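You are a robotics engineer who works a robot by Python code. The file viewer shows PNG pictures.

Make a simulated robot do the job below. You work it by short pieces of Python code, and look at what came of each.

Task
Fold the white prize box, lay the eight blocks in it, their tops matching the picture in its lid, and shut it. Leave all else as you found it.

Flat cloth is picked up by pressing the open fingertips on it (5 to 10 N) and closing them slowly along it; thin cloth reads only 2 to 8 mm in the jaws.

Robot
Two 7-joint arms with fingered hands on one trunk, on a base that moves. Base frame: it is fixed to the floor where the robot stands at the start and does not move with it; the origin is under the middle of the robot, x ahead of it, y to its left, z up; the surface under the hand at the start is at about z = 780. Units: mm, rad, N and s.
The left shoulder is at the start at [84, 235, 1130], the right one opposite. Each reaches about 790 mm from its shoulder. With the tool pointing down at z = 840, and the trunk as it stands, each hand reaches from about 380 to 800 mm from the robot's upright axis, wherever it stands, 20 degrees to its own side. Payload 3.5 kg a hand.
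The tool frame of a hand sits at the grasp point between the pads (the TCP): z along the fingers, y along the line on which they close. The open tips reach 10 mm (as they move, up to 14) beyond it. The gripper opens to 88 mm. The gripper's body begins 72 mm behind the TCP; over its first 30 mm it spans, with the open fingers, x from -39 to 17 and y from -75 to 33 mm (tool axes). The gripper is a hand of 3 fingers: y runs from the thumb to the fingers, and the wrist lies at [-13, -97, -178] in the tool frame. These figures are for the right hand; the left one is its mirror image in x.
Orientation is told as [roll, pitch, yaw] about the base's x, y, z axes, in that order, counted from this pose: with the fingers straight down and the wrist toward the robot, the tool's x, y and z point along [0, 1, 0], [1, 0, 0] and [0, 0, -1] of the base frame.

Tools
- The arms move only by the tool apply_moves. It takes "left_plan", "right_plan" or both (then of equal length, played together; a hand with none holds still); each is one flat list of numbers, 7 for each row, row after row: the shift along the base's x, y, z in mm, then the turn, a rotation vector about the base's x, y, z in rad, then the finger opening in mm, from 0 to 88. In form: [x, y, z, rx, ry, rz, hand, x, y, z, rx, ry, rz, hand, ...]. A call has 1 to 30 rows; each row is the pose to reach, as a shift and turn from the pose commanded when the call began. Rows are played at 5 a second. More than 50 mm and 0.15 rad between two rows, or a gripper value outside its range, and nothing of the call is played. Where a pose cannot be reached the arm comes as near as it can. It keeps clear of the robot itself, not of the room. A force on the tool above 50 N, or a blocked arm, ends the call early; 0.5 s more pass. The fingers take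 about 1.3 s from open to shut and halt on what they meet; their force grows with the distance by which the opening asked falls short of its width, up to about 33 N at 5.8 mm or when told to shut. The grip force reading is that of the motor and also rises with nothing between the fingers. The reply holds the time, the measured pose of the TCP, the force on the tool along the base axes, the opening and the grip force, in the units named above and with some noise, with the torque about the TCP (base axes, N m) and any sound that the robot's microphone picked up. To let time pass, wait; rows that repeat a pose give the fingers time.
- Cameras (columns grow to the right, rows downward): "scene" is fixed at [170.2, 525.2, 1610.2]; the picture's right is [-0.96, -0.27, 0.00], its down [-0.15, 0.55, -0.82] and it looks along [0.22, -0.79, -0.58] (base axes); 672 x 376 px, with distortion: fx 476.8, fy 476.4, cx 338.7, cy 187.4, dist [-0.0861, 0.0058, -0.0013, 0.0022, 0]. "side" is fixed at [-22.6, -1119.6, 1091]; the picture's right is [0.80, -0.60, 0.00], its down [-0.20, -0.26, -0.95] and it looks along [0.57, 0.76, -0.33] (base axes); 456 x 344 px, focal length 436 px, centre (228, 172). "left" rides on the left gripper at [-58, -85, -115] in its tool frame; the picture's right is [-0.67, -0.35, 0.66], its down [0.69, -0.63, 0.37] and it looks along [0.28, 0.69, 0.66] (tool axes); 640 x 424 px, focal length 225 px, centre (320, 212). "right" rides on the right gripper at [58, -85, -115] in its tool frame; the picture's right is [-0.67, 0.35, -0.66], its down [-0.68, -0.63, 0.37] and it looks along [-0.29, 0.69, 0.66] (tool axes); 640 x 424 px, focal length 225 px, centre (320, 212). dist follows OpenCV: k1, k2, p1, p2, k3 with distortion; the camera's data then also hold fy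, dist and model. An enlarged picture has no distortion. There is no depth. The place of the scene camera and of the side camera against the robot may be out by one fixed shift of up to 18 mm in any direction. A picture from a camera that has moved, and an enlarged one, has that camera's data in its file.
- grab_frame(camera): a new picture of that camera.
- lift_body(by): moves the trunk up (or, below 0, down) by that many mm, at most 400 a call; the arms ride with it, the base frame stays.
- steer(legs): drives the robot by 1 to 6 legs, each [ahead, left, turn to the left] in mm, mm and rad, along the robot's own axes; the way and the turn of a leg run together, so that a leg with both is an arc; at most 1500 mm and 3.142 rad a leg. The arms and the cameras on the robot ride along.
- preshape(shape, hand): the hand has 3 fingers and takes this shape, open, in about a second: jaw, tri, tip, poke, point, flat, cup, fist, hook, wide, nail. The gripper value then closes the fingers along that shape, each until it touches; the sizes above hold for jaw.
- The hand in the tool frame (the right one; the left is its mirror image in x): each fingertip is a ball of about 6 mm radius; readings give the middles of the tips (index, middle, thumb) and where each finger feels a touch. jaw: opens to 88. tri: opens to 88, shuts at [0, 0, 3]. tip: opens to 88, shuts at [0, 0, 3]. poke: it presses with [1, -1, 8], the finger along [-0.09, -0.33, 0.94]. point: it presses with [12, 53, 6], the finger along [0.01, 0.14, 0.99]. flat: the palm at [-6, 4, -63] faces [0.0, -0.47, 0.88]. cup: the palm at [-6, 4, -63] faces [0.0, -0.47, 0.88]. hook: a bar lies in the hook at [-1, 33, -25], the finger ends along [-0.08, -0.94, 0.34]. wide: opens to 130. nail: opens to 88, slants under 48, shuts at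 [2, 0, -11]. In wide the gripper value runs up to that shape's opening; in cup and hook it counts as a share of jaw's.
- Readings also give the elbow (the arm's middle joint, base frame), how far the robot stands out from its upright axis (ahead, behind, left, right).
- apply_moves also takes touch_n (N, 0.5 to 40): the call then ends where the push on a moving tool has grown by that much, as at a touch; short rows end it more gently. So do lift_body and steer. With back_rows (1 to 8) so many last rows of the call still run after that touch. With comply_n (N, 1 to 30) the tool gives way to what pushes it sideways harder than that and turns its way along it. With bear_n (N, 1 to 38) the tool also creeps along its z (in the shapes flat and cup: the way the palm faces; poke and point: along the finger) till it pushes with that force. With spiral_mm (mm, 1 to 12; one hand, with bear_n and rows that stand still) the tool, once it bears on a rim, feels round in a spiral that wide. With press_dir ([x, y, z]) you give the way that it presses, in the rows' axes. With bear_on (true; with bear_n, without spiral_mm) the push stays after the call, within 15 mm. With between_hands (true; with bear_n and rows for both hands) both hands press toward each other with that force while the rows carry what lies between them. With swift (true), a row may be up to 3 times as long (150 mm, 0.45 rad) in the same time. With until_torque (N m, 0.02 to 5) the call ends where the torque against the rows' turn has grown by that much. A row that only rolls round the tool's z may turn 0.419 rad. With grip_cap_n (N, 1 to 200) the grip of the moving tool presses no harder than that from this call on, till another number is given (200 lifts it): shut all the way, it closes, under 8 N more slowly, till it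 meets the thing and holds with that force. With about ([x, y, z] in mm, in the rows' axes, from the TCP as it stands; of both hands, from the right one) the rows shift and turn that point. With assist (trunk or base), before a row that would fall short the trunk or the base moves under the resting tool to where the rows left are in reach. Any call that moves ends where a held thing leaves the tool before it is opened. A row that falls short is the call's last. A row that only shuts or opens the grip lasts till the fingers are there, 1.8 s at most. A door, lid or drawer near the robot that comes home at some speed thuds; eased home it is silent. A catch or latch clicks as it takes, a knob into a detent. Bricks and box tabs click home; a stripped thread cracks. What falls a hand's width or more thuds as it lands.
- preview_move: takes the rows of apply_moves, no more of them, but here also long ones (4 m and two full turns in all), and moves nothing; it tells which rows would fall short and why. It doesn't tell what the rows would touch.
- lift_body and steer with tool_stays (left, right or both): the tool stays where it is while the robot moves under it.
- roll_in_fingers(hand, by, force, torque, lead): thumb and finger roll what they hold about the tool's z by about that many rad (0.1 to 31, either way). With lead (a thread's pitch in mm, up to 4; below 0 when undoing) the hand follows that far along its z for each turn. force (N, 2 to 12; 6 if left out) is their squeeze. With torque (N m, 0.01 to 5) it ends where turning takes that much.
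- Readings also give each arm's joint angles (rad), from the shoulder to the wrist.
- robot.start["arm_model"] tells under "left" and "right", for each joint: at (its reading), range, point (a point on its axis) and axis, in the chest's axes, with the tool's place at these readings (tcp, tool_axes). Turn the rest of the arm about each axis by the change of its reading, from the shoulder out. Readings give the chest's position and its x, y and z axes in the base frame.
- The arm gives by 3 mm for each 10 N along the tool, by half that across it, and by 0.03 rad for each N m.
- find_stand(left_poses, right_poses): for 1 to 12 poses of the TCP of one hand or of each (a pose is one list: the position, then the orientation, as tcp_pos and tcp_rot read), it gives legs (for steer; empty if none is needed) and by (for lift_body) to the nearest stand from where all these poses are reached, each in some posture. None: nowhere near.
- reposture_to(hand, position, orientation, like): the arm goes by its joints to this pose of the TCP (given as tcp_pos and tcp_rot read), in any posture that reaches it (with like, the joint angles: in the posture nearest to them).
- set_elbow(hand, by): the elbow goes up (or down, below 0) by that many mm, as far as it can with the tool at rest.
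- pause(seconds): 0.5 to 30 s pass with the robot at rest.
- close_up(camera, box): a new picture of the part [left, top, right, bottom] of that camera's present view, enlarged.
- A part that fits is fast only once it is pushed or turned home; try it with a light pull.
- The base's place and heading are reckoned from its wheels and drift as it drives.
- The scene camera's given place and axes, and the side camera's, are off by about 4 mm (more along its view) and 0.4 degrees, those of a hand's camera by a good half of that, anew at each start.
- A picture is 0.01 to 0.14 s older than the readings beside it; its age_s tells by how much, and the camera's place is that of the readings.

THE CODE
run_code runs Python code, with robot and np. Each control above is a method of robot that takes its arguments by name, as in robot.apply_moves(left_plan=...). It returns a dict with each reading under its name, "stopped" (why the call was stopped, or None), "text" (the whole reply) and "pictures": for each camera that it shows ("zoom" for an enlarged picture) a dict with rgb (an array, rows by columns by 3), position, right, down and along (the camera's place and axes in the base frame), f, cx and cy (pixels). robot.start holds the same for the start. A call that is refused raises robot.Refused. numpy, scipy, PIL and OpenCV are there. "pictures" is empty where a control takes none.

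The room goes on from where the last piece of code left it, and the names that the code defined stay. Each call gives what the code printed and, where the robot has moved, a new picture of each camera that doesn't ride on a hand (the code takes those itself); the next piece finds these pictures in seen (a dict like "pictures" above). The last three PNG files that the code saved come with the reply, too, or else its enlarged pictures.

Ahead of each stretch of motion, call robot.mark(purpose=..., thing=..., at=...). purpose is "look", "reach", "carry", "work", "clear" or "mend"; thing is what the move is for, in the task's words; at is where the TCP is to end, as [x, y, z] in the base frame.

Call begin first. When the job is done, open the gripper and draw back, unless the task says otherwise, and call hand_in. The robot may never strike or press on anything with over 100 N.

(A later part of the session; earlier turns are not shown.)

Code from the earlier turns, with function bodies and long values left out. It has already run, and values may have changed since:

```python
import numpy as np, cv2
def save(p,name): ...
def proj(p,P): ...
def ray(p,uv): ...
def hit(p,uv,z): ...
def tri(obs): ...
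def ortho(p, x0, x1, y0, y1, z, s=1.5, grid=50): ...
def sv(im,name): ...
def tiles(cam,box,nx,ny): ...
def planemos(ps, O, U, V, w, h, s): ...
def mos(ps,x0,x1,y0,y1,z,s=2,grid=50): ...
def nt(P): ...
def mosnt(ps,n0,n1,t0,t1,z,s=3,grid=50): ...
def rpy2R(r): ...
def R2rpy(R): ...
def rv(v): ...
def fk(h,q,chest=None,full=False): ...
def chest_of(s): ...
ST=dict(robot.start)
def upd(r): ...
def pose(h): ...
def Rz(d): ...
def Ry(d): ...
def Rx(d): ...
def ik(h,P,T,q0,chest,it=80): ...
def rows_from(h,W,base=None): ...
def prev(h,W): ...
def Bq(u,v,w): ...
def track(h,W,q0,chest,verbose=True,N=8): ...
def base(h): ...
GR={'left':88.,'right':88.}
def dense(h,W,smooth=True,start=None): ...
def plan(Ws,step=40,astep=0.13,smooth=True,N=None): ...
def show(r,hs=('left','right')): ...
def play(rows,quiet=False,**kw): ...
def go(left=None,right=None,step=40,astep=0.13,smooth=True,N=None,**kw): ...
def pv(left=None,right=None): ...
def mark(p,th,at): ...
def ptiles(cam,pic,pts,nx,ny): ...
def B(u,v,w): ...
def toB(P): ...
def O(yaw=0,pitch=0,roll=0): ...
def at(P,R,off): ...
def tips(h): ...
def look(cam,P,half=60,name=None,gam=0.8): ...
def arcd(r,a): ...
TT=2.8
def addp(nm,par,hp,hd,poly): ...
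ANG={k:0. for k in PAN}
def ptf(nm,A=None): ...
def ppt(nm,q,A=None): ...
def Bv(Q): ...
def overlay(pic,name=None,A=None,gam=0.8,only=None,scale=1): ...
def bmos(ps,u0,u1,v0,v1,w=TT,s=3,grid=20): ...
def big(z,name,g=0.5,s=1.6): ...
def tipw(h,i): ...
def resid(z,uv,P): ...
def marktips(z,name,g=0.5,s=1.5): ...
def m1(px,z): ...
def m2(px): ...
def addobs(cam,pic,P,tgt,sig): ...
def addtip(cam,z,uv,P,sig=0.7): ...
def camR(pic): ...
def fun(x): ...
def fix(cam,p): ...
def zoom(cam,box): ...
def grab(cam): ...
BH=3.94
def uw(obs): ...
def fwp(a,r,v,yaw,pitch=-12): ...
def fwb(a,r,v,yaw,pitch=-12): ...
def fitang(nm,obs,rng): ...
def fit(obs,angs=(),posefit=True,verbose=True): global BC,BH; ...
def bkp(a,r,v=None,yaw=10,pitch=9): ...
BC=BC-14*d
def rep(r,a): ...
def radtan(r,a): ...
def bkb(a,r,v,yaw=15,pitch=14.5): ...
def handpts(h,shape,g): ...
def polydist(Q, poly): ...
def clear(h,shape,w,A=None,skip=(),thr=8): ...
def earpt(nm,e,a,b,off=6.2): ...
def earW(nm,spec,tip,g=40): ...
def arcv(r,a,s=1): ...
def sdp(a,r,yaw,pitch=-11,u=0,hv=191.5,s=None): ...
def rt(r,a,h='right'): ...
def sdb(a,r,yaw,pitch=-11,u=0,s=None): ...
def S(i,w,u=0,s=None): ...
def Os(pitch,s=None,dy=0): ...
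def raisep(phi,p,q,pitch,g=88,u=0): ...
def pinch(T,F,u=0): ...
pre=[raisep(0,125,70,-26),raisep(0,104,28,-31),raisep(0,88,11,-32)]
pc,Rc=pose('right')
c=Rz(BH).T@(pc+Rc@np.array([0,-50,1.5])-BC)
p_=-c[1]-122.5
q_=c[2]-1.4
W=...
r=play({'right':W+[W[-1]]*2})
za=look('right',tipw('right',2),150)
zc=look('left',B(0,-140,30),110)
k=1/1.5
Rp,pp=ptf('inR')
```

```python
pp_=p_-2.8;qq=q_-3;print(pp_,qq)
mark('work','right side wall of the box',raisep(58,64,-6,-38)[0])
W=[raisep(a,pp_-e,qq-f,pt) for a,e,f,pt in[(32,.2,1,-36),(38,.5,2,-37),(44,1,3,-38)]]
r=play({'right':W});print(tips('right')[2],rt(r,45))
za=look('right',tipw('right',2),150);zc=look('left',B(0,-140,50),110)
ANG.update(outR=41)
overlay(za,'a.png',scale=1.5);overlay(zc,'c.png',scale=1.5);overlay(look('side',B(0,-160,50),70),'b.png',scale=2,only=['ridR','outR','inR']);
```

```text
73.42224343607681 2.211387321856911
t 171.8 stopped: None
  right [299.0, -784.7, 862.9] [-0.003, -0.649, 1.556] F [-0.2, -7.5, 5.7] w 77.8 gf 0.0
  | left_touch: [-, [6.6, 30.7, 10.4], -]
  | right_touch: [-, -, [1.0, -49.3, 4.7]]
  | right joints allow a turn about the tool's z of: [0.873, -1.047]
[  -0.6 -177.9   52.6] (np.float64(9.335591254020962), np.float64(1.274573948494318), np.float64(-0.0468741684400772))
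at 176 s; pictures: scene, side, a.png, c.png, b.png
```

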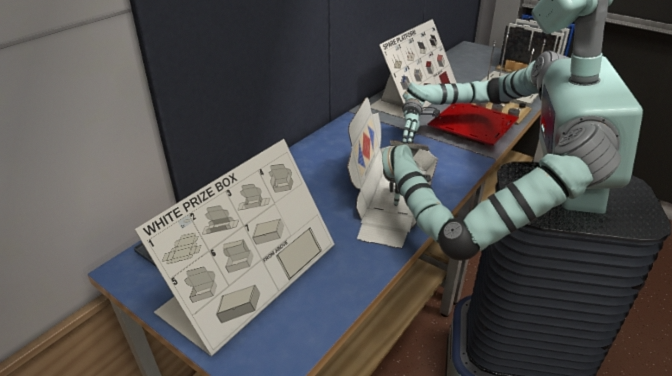

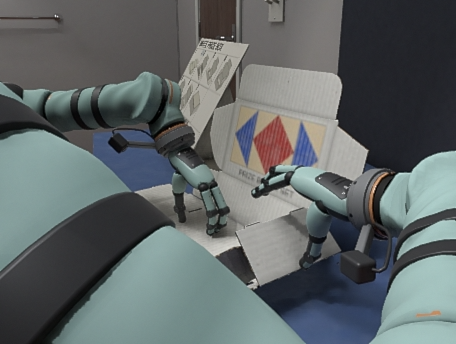

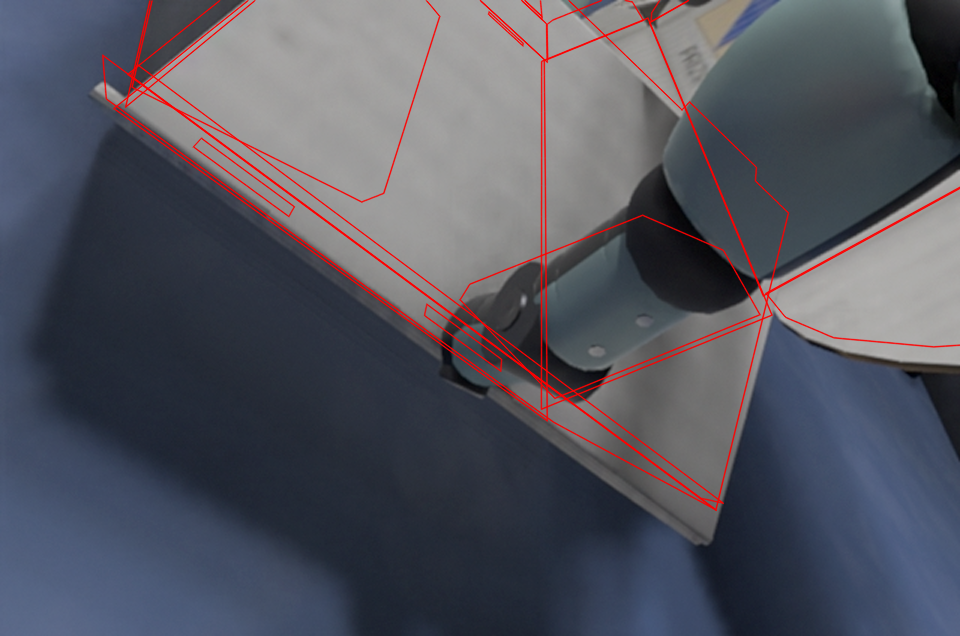

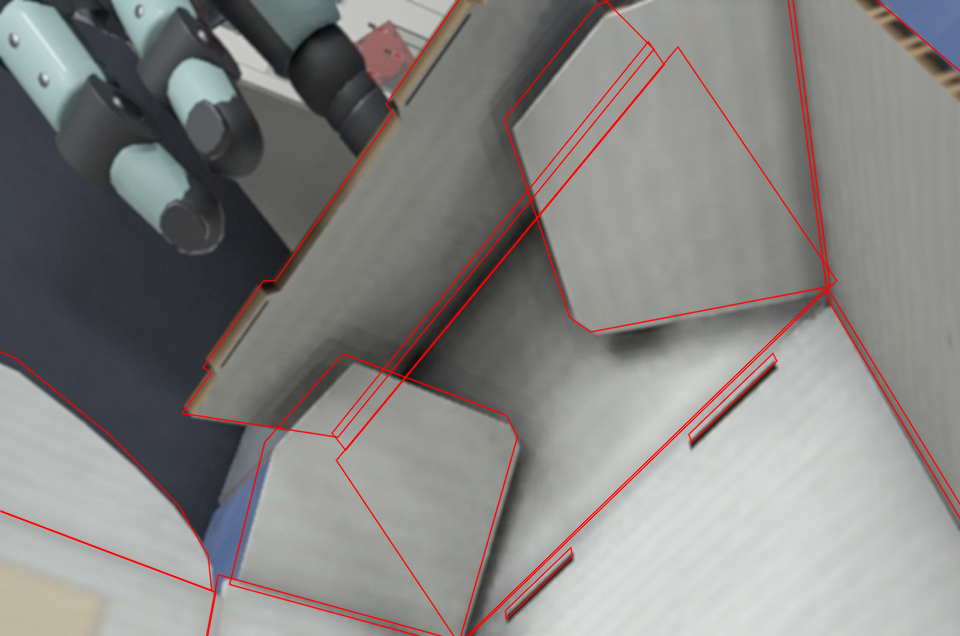

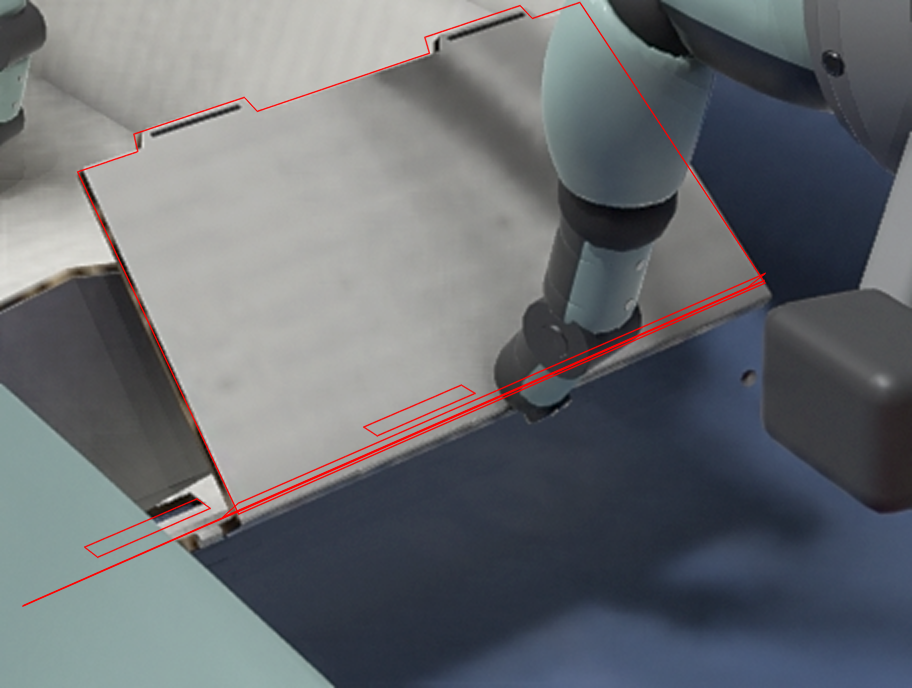

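```python
def tw(out,w,pitch): R=Os(pitch);return (at(S(-out,w),R,[0,-50,1.5]),R,88)
W=[raisep(37,74,0,-38),raisep(29,77,1,-38),raisep(22,82,1,-38),tw(85,19,-38),tw(80,11,-38)]
mark('work','right side wall of the box',W[-1][0])
r=play({'right':W});print(tips('right')[2])
ANG.update(outR=20,ridR=12,inR=65)
za=look('right',tipw('right',2),150);zc=look('left',B(0,-140,50),110);zd=look('side',B(0,-160,40),70)
overlay(za,'a.png',scale=1.5);overlay(zc,'c.png',scale=1.5);overlay(zd,'b.png',scale=2,only=['ridR','outR','inR']);
```

```text
t 177.7 stopped: None
  right [298.0, -808.8, 821.5] [0.003, -0.67, 1.553] F [0.1, 0.6, -0.5] w 84.2 gf 0.0
  | left_touch: [-, [7.1, 31.4, 10.3], -]
  | right joints allow a turn about the tool's z of: [1.047, -1.047]
[  -0.8 -200.2    9.7]
at 178 s; pictures: scene, side, a.png, c.png, b.png
```

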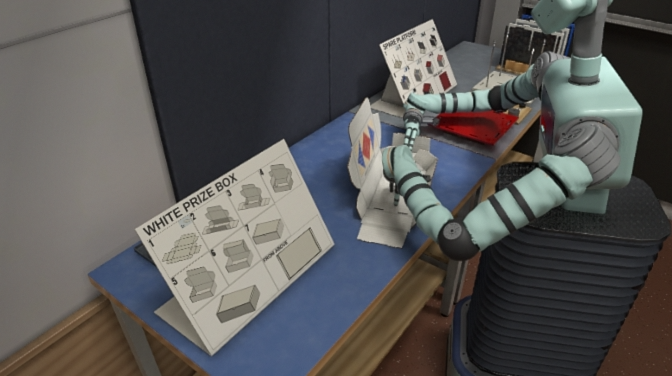

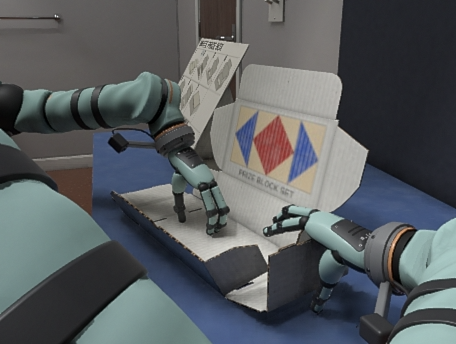

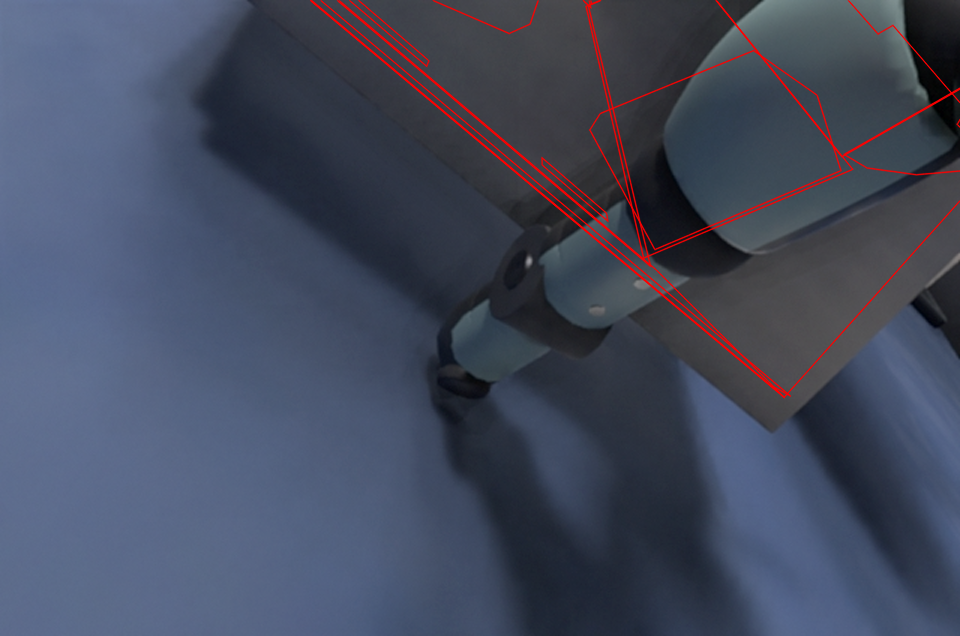

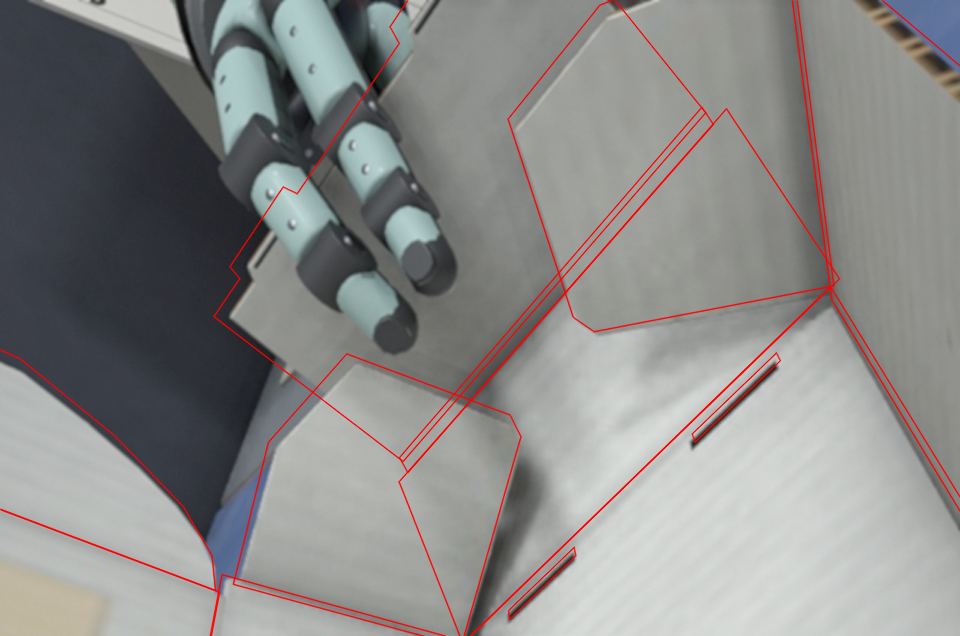

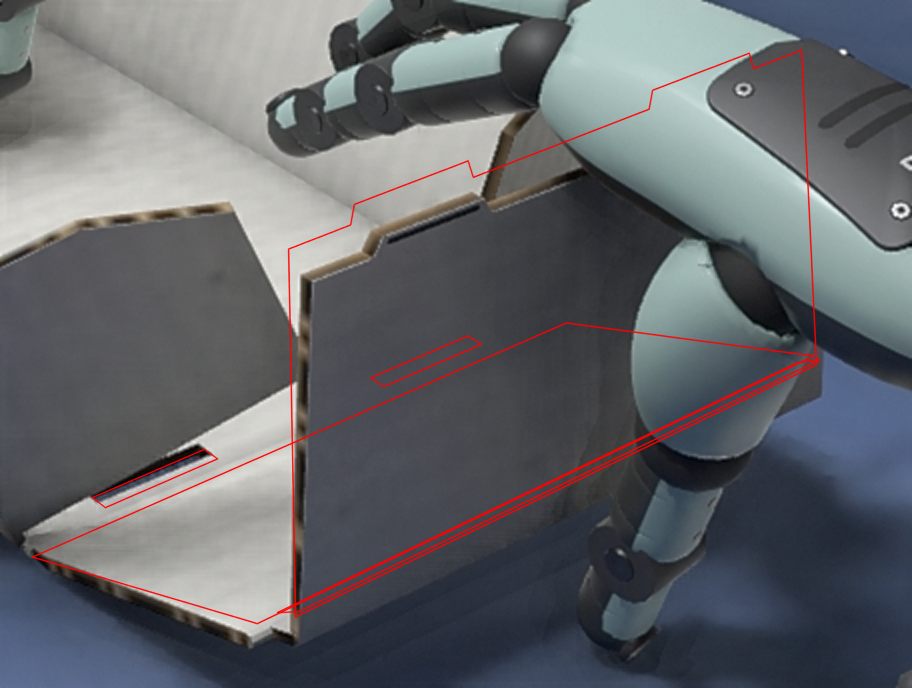

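```python
ANG.update(outR=15,ridR=12,inR=66)
TP=[(73,12),(69,19),(64,27),(57,35),(47,42),(35,48),(21,51.5),(7.0,52)]
for o,w_ in TP:
    w=tw(o,w_,-38)
    for ph in np.arange(10,95,1.):
        c=clear('right','jaw',w,dict(ANG,outR=ph),thr=6)
        m=min([v for k_,v in c.items() if k_[:3] in('out','rid','inR') and '/th' in k_]+[9])
        if m>=0:break
    print(o,w_,ph,c)
```

```text
73 12 14.0 {'outR/th0': 3, 'ridR/th0': 0, 'inR/th0': 0, 'inR/th1': 6, 'table/th0': 6}
69 19 21.0 {'outR/th0': 2, 'ridR/th0': 0, 'inR/th0': 0, 'inR/th1': 5}
64 27 29.0 {'outR/th0': 2, 'ridR/th0': 0, 'ridR/th1': 5, 'inR/th0': 1, 'inR/th1': 4}
57 35 38.0 {'outR/th0': 1, 'ridR/th0': 0, 'ridR/th1': 4, 'inR/th0': 1, 'inR/th1': 4}
47 42 48.0 {'outR/th0': 0, 'ridR/th0': 0, 'ridR/th1': 2, 'inR/th0': 1, 'inR/th1': 2}
35 48 10.0 {}
21 51.5 10.0 {}
7.0 52 10.0 {}
at 178 s; pictures: none, as the robot has not moved
```

```python
W=[tw(o,w_,-38) for o,w_ in TP[:-1]]
mark('work','right side wall of the box',tw(7,52,-38)[0])
r=play({'right':W});print(tips('right')[2])
ANG.update(outR=76,feR=82,beR=82)
zc=look('left',B(0,-120,55),120);zd=look('side',B(0,-130,50),70);zs=look('scene',B(0,-120,50),56)
overlay(zs,'a.png',scale=1.5);overlay(zc,'c.png',scale=1.5);overlay(zd,'b.png',scale=2,only=['ridR','outR','inR','feR']);
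```

```text
t 179.4 stopped: None
  right [299.6, -750.3, 861.9] [0.004, -0.666, 1.55] F [-0.2, -2.5, 0.0] w 81.2 gf 0.2
  | left_touch: [-, [7.1, 31.1, 10.0], -]
  | right_touch: [-, -, [1.2, -45.6, 2.6]]
  | right joints allow a turn about the tool's z of: [0.873, -3.491]
[  -1.4 -141.9   50.3]
at 180 s; pictures: scene, side, a.png, c.png, b.png
```

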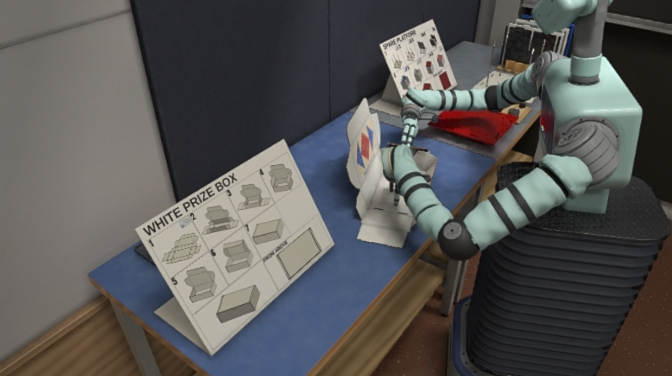

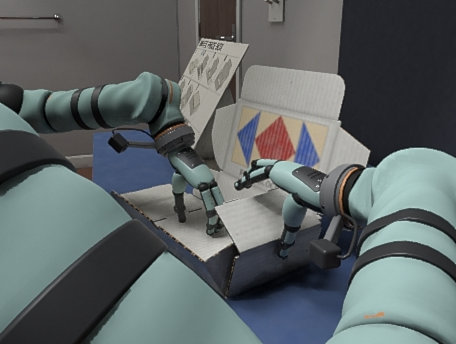

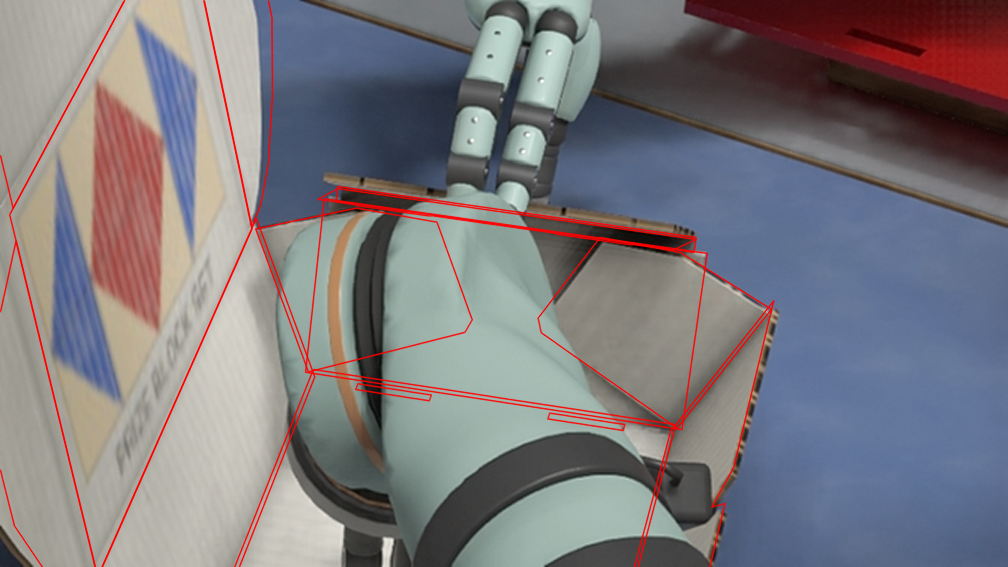

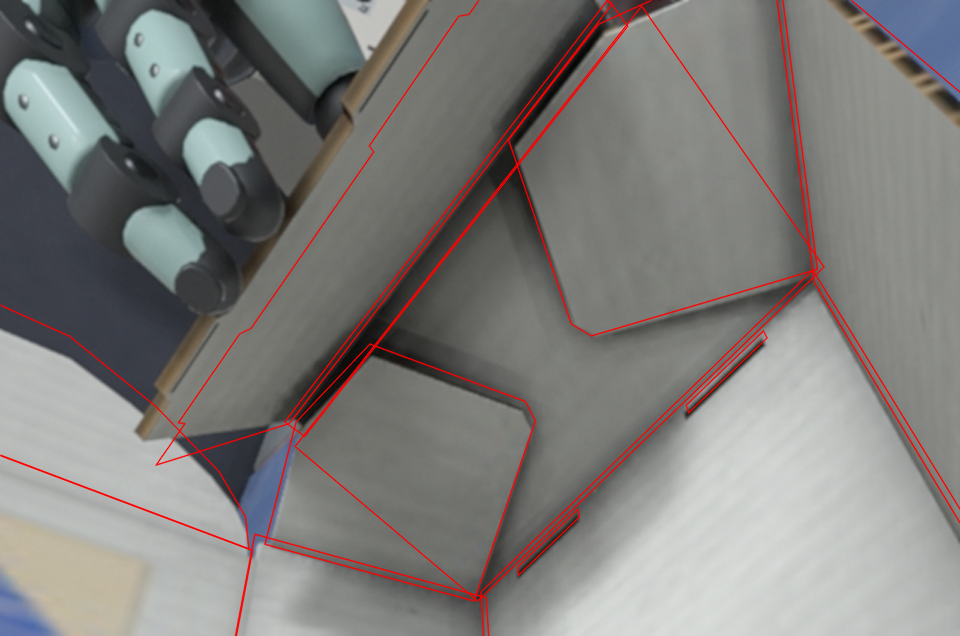

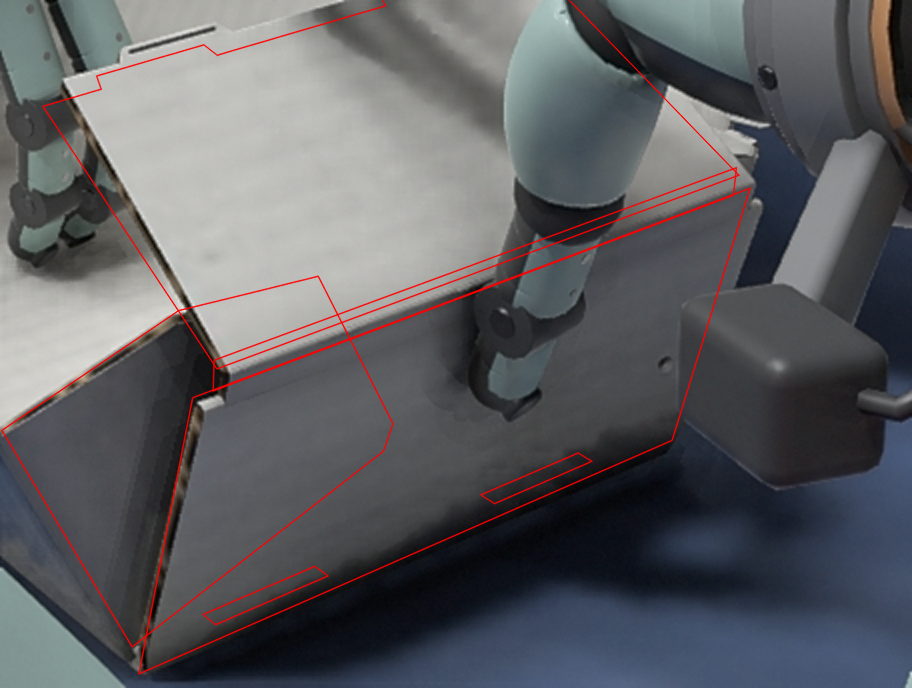

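```python
W=[tw(13,52,-38),tw(6.5,52,-39),pinch((-6.5,52),(58,112)),pinch((-6.5,52),(50,104)),pinch((-6.5,52),(47,94)),pinch((-6.5,52),(47,84)),pinch((-6.5,52),(47,74)),pinch((-6.5,51),(46,65))]
print([round(w[2]) for w in W])
mark('work','right side wall of the box',W[-1][0])
rows=W[:2]+plan({'right':W[2:]},step=10,astep=0.07)['right'] if False else None
r=go(right=W,step=7,astep=0.06,smooth=False);print(tips('right'))
ANG.update(outR=90,feR=90,beR=90,ridR=15,inR=95)
zc=look('left',B(0,-110,55),130);zd=look('side',B(0,-120,50),70);zs=look('scene',B(0,-120,50),56)
overlay(zs,'a.png',scale=1.5);overlay(zc,'c.png',scale=1.5);overlay(grab('right'),'b.png',scale=1.5,only=['ridR','outR','inR','feR','front']);
```

```text
[88, 88, 76, 65, 56, 50, 46, 42]
t 183.0 stopped: None
  right [301.2, -751.1, 835.9] [0.003, -0.256, 1.55] F [-0.1, -4.4, 0.3] w 44.4 gf 13.3
  | left_touch: [-, [7.3, 30.8, 10.2], -]
  | right_touch: [[7.6, 30.9, -26.4], -, [0.6, -32.6, 2.8]]
  | right joints allow a turn about the tool's z of: [2.269, -3.665]
[[  -4.   -82.5   60.1]
 [  10.1  -84.    59.2]
 [   1.3 -137.2   44.5]]
at 183 s; pictures: scene, side, a.png, c.png, b.png
```

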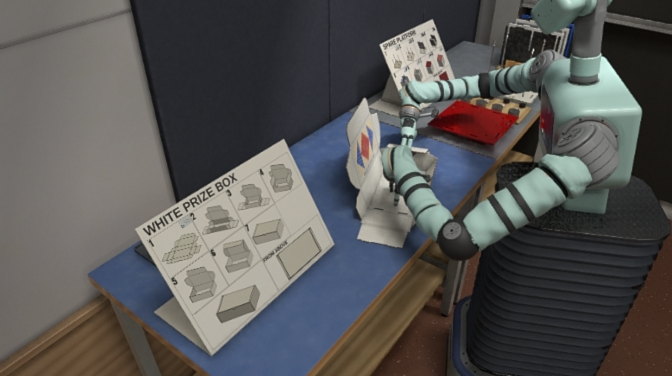

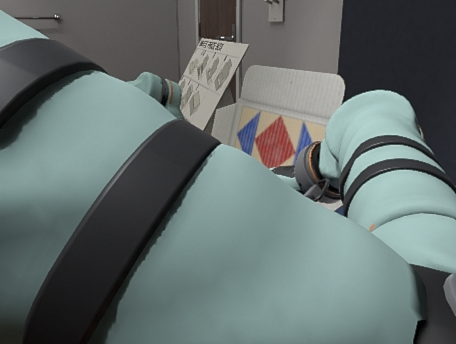

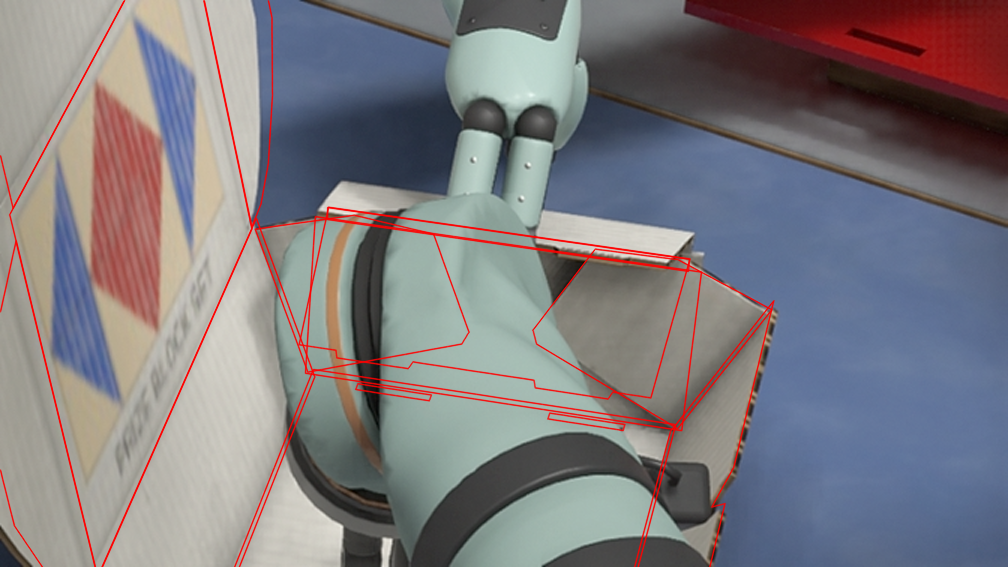

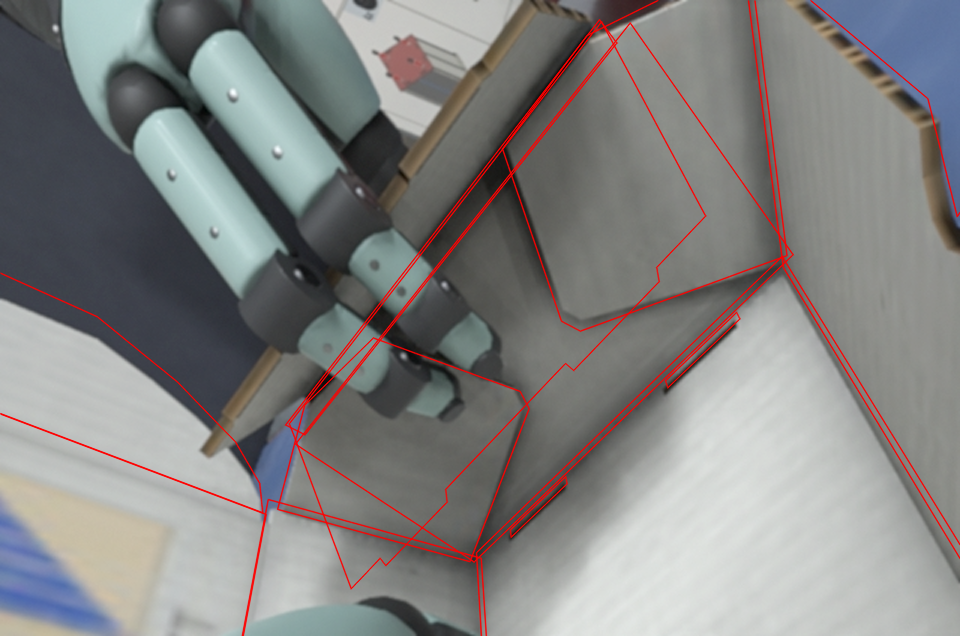

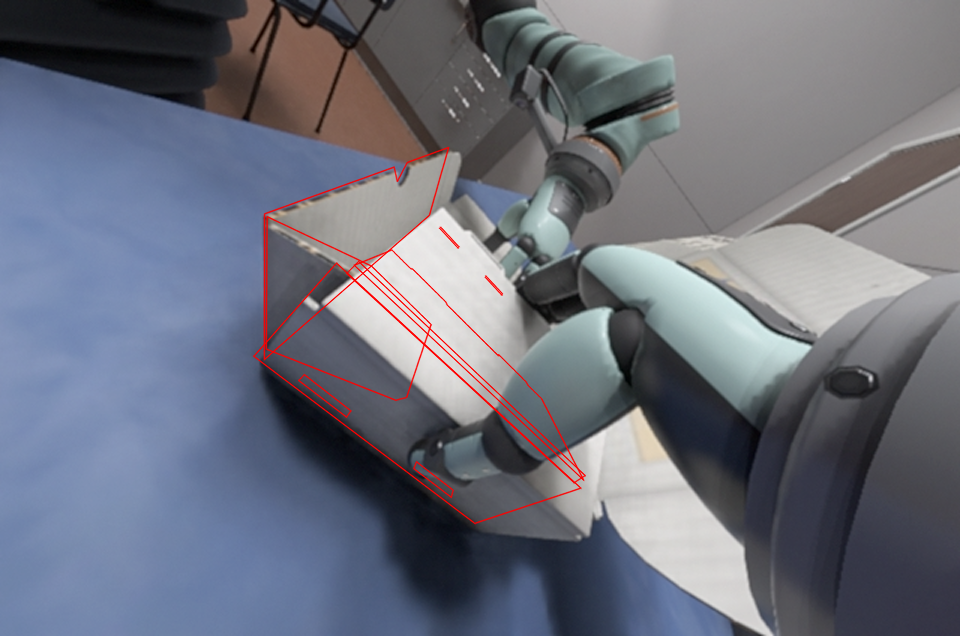

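```python
W=[pinch((-12,47),(54,72)),pinch((-10,50),(62,95)),pinch((-7,53),(60,114)),pinch((-6,55),(52,122))]
print([round(w[2]) for w in W],pv(None,W))
mark('mend','right side wall of the box',W[-1][0])
rows=plan({'right':W},step=10,astep=0.09,smooth=False);rows['right']+=[W[-1]]*2
r=play(rows);print(tips('right'),r['right_joint angles'])
ANG.update(outR=88,ridR=12,inR=58)
zc=look('left',B(0,-110,65),130);zs=look('scene',B(0,-120,50),56);Rg=grab('right')
overlay(zs,'a.png',scale=1.5);overlay(zc,'c.png',scale=1.5);overlay(Rg,'b.png',scale=1.5,only=['ridR','outR','inR','feR','front']);
```

```text
[59, 73, 79, 77] ['every row is in reach']
t 185.6 stopped: None
  right [299.4, -746.9, 868.1] [0.001, -0.86, 1.551] F [0.6, -2.2, -2.3] w 75.0 gf 0.1
  | left_mean force: [-0.32, 2.93, 22.54]
  | left_touch: [[-7.9, 33.3, 9.5], [7.7, 30.4, 9.3], -]
  | right_mean force: [0.44, -1.83, -1.36]
  | right_touch: [-, -, [-0.3, -44.8, 5.0]]
  | right joints allow a turn about the tool's z of: [1.047, -0.873]
[[  -6.4  -67.1  120.5]
 [   9.1  -68.9  119.2]
 [  -1.4 -131.    50.4]] [0.445, 0.759, -0.265, 1.604, 2.648, -1.375, -1.058]
at 186 s; pictures: scene, side, a.png, c.png, b.png
```

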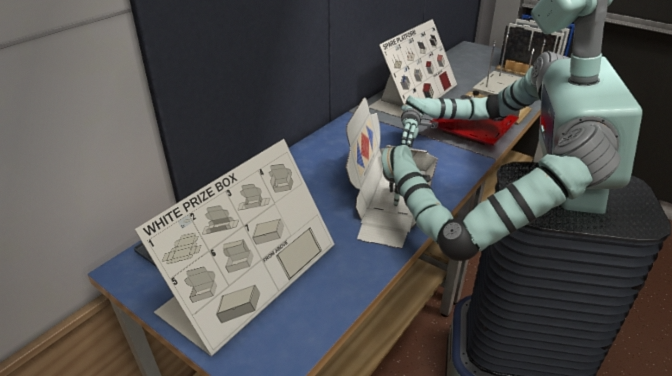

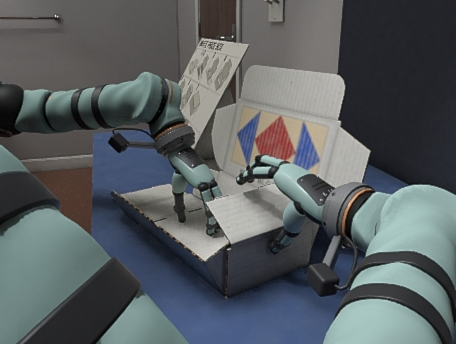

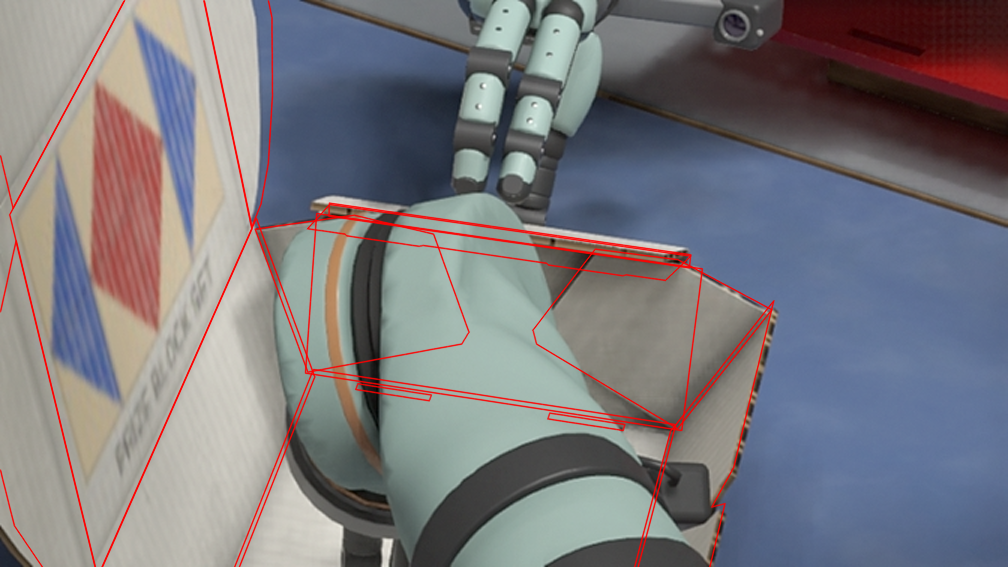

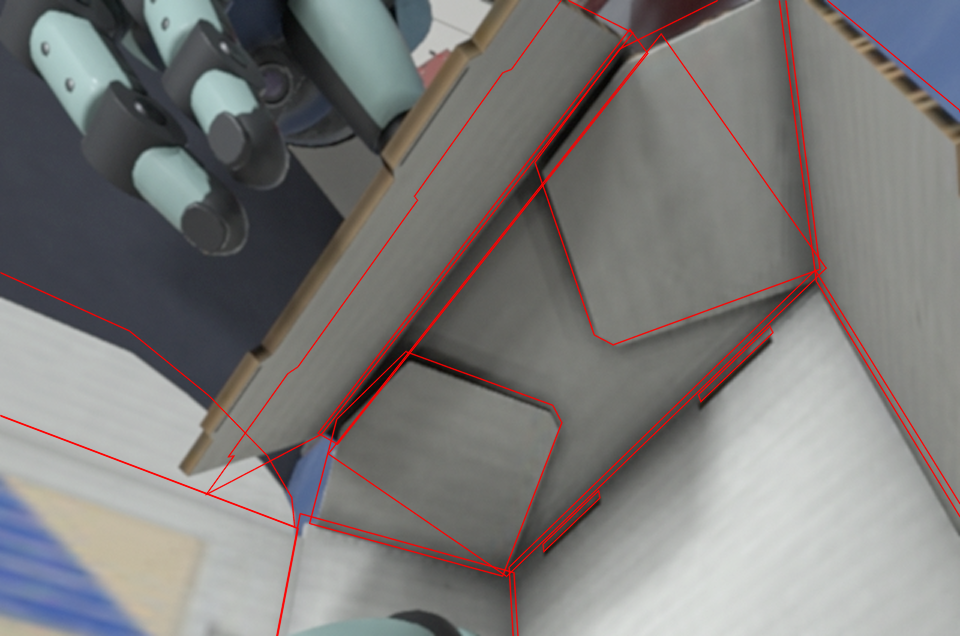

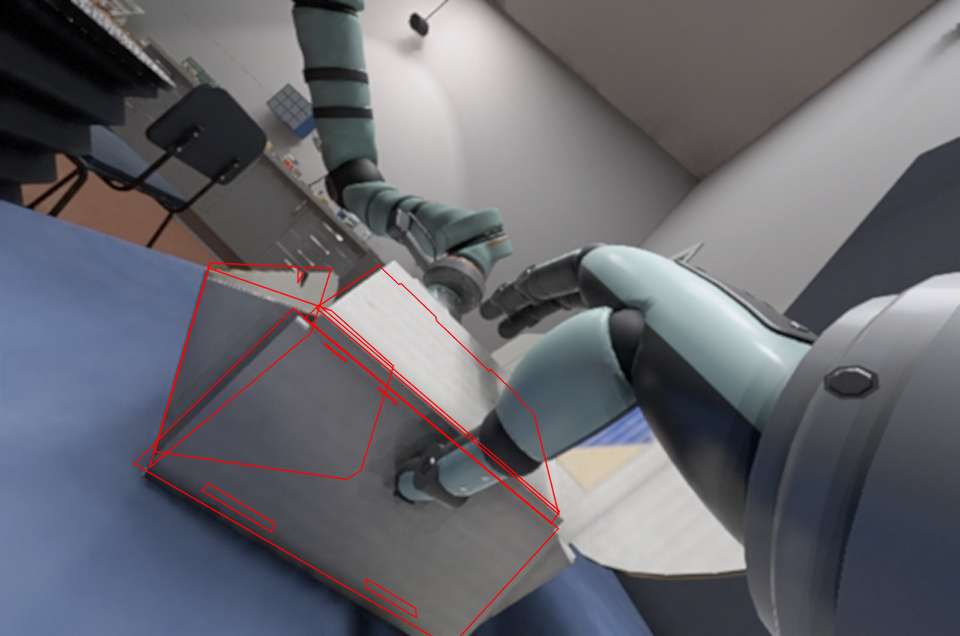

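```python
print(ST['right_elbow'],fk('right',ST['right_joint angles'],chest_of(ST),True)[2][3:].round())
P,e=tri([(zs,(685/1.5,3/1.5)),(look('scene',B(0,-120,50),56),(685/1.5,3/1.5))]) if False else (None,None)
print([hit(zs,(685/1.5,3/1.5),z).round() for z in(800,820,840)])
def pinch(T,F,u=0):
    T=np.array(T,float);F=np.array(F,float);dv=F-T;R=Os(-np.degrees(np.arctan2(dv[1],dv[0])));c=(T+F)/2
    return (at(S(c[0],c[1],u),R,[0,0,5.0]),R,float(np.clip(np.linalg.norm(dv)-12,0,88)))
W=[pinch((-6.5,53),F) for F in[(46,119),(40,115),(38,109),(38,103),(38.5,97),(39,91),(40,85),(40.5,80)]]
print([round(w[2]) for w in W])
mark('work','right side wall of the box',W[-1][0])
r=play({'right':W+[W[-1]]*2});print(tips('right'))
ANG.update(outR=90,ridR=15,inR=75)
zc=look('left',B(0,-110,65),130);zs=look('scene',B(0,-120,50),56);Rg=grab('right')
overlay(zs,'a.png',scale=1.5);overlay(zc,'c.png',scale=1.5);overlay(Rg,'b.png',scale=1.5,only=['ridR','outR','inR','feR','front']);
```

```text
[36.1, -1040.5, 907.9] [[   35. -1036.   908.]
 [  128. -1020.   896.]
 [  307.  -944.   913.]
 [  308.  -889.   910.]]
[array([  266., -1061.,   800.]), array([  264., -1021.,   820.]), array([ 261., -982.,  840.])]
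[72, 66, 60, 55, 51, 47, 44, 42]
t 189.2 stopped: None
  right [298.2, -753.6, 849.4] [-0.003, -0.533, 1.555] F [0.1, -3.0, 1.1] w 40.0 gf 5.2
  | left_mean force: [-0.55, 2.16, 22.04]
  | left_touch: [[-9.4, 31.5, 10.2], [7.1, 30.6, 10.2], -]
  | right_mean force: [0.12, -1.62, -0.03]
  | right_touch: [[5.5, 24.4, 8.0], [-8.6, 26.7, 10.0], [-0.4, -21.8, 5.3]]
  | right joints allow a turn about the tool's z of: [2.443, -3.491]
[[  -6.7  -82.7   79.7]
 [   6.9  -81.    80.6]
 [  -1.7 -127.7   53.7]]
at 189 s; pictures: scene, side, a.png, c.png, b.png
```

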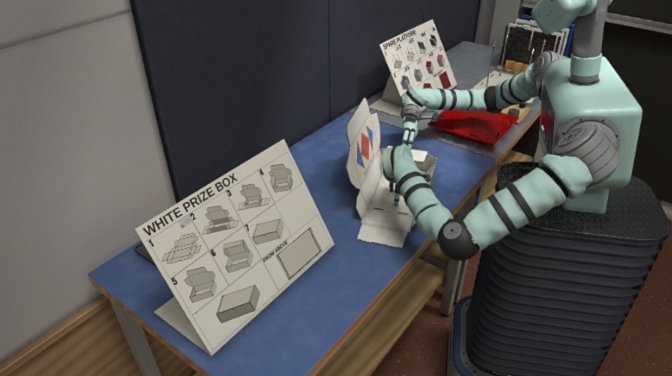

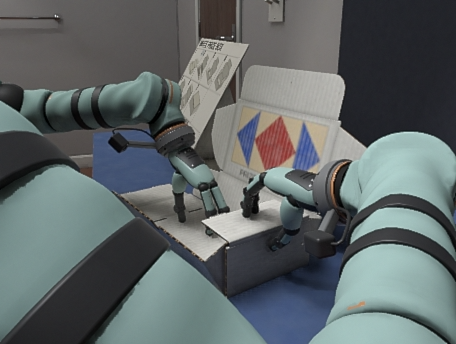

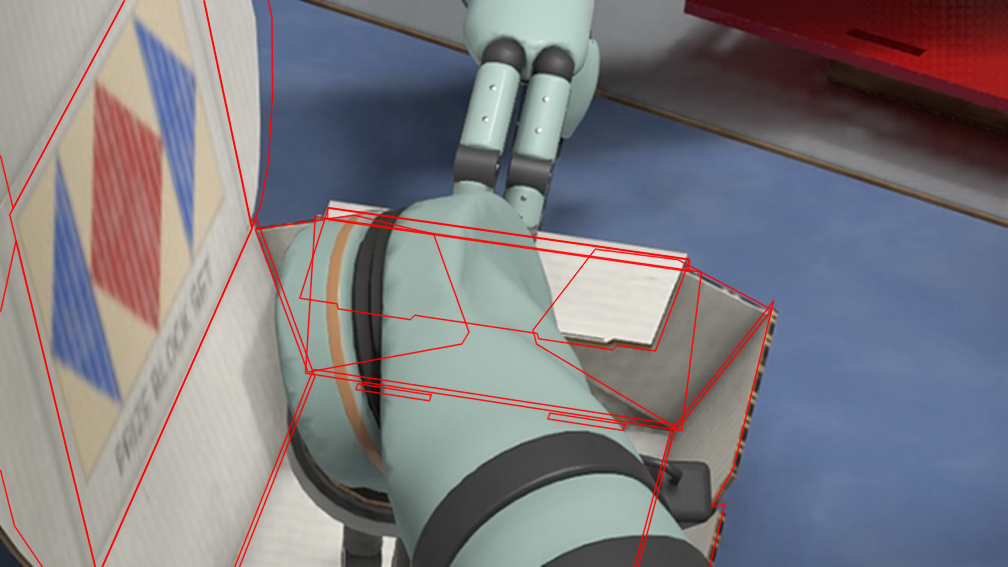

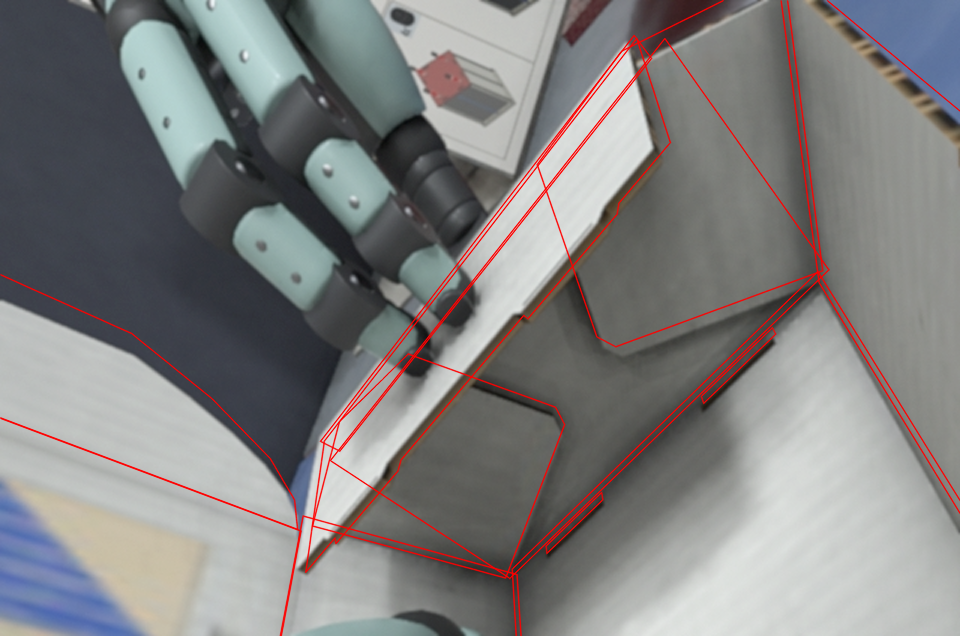

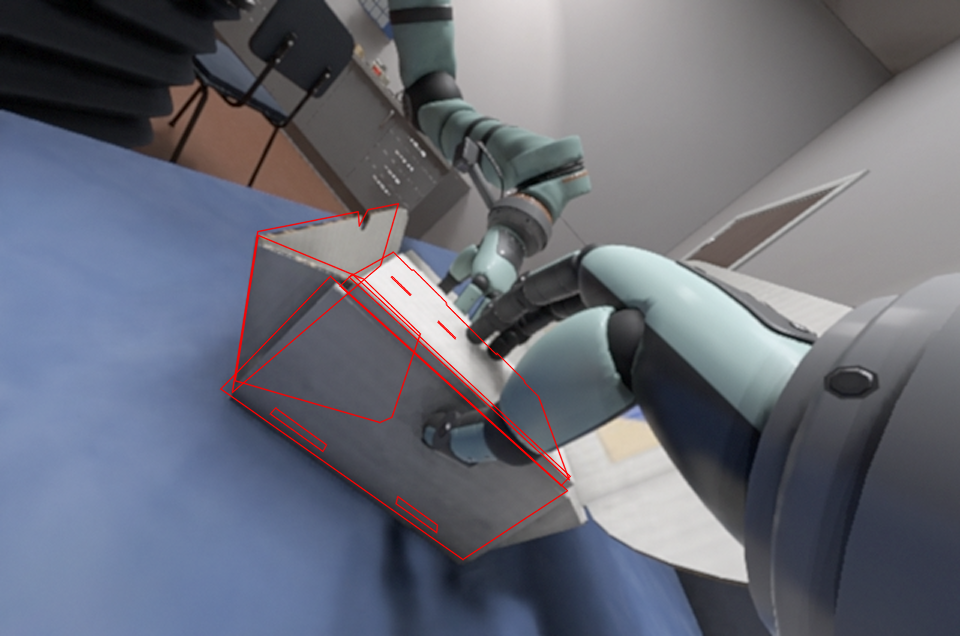

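```python
W=[pinch(T,F) for T,F in[((-6.5,53),(41.5,74)),((-6.5,52),(42,68)),((-6.5,51),(41.5,62)),((-6.5,50),(40.5,57)),((-6.5,48.5),(39,52))]]
print([round(w[2]) for w in W])
mark('work','right side wall of the box',W[-1][0])
r=play({'right':W+[W[-1]]*2});print(tips('right'))
ANG.update(outR=90,ridR=25,inR=105)
zc=look('left',B(0,-110,55),130);zs=look('scene',B(0,-120,50),56);Rg=look('right',B(-30,-120,50),140)
overlay(zs,'a.png',scale=1.5);overlay(zc,'c.png',scale=1.5);overlay(Rg,'b.png',scale=1.5,only=['ridR','outR','inR','feR','front']);
```

```text
[40, 39, 37, 36, 34]
t 191.0 stopped: stopped in row 7 (right hand): the force on the tool passed its limit at 51 N (the readings are from after the stop); the commanded pose is now the measured one
  right [302.9, -749.9, 859.1] [-0.002, -0.17, 1.551] F [0.9, -3.7, 8.3] w 23.5 gf 10.8
  | left_mean force: [4.5, 3.85, 21.6]
  | left_touch: [-, [6.9, 30.7, 10.6], -]
  | right_mean force: [0.63, -3.98, 50.74]
  | right_touch: [[7.7, 11.5, 6.7], [-6.0, 13.7, 7.7], [-2.1, -6.9, 6.6]]
  | right joints allow a turn about the tool's z of: [2.094, -3.84]
  | stops so far: 1, the hardest at 51 N
  | stopped in row 7 (right hand): the force on the tool passed its limit at 51 N (the readings are from after the stop); the commanded pose is now the measured one
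[[-2.400e+00 -9.060e+01  8.110e+01]
 [ 1.140e+01 -8.670e+01  8.030e+01]
 [ 1.000e-01 -1.098e+02  7.900e+01]]
at 191 s; hardest force stop 51 N; pictures: scene, side, a.png, c.png, b.png
```

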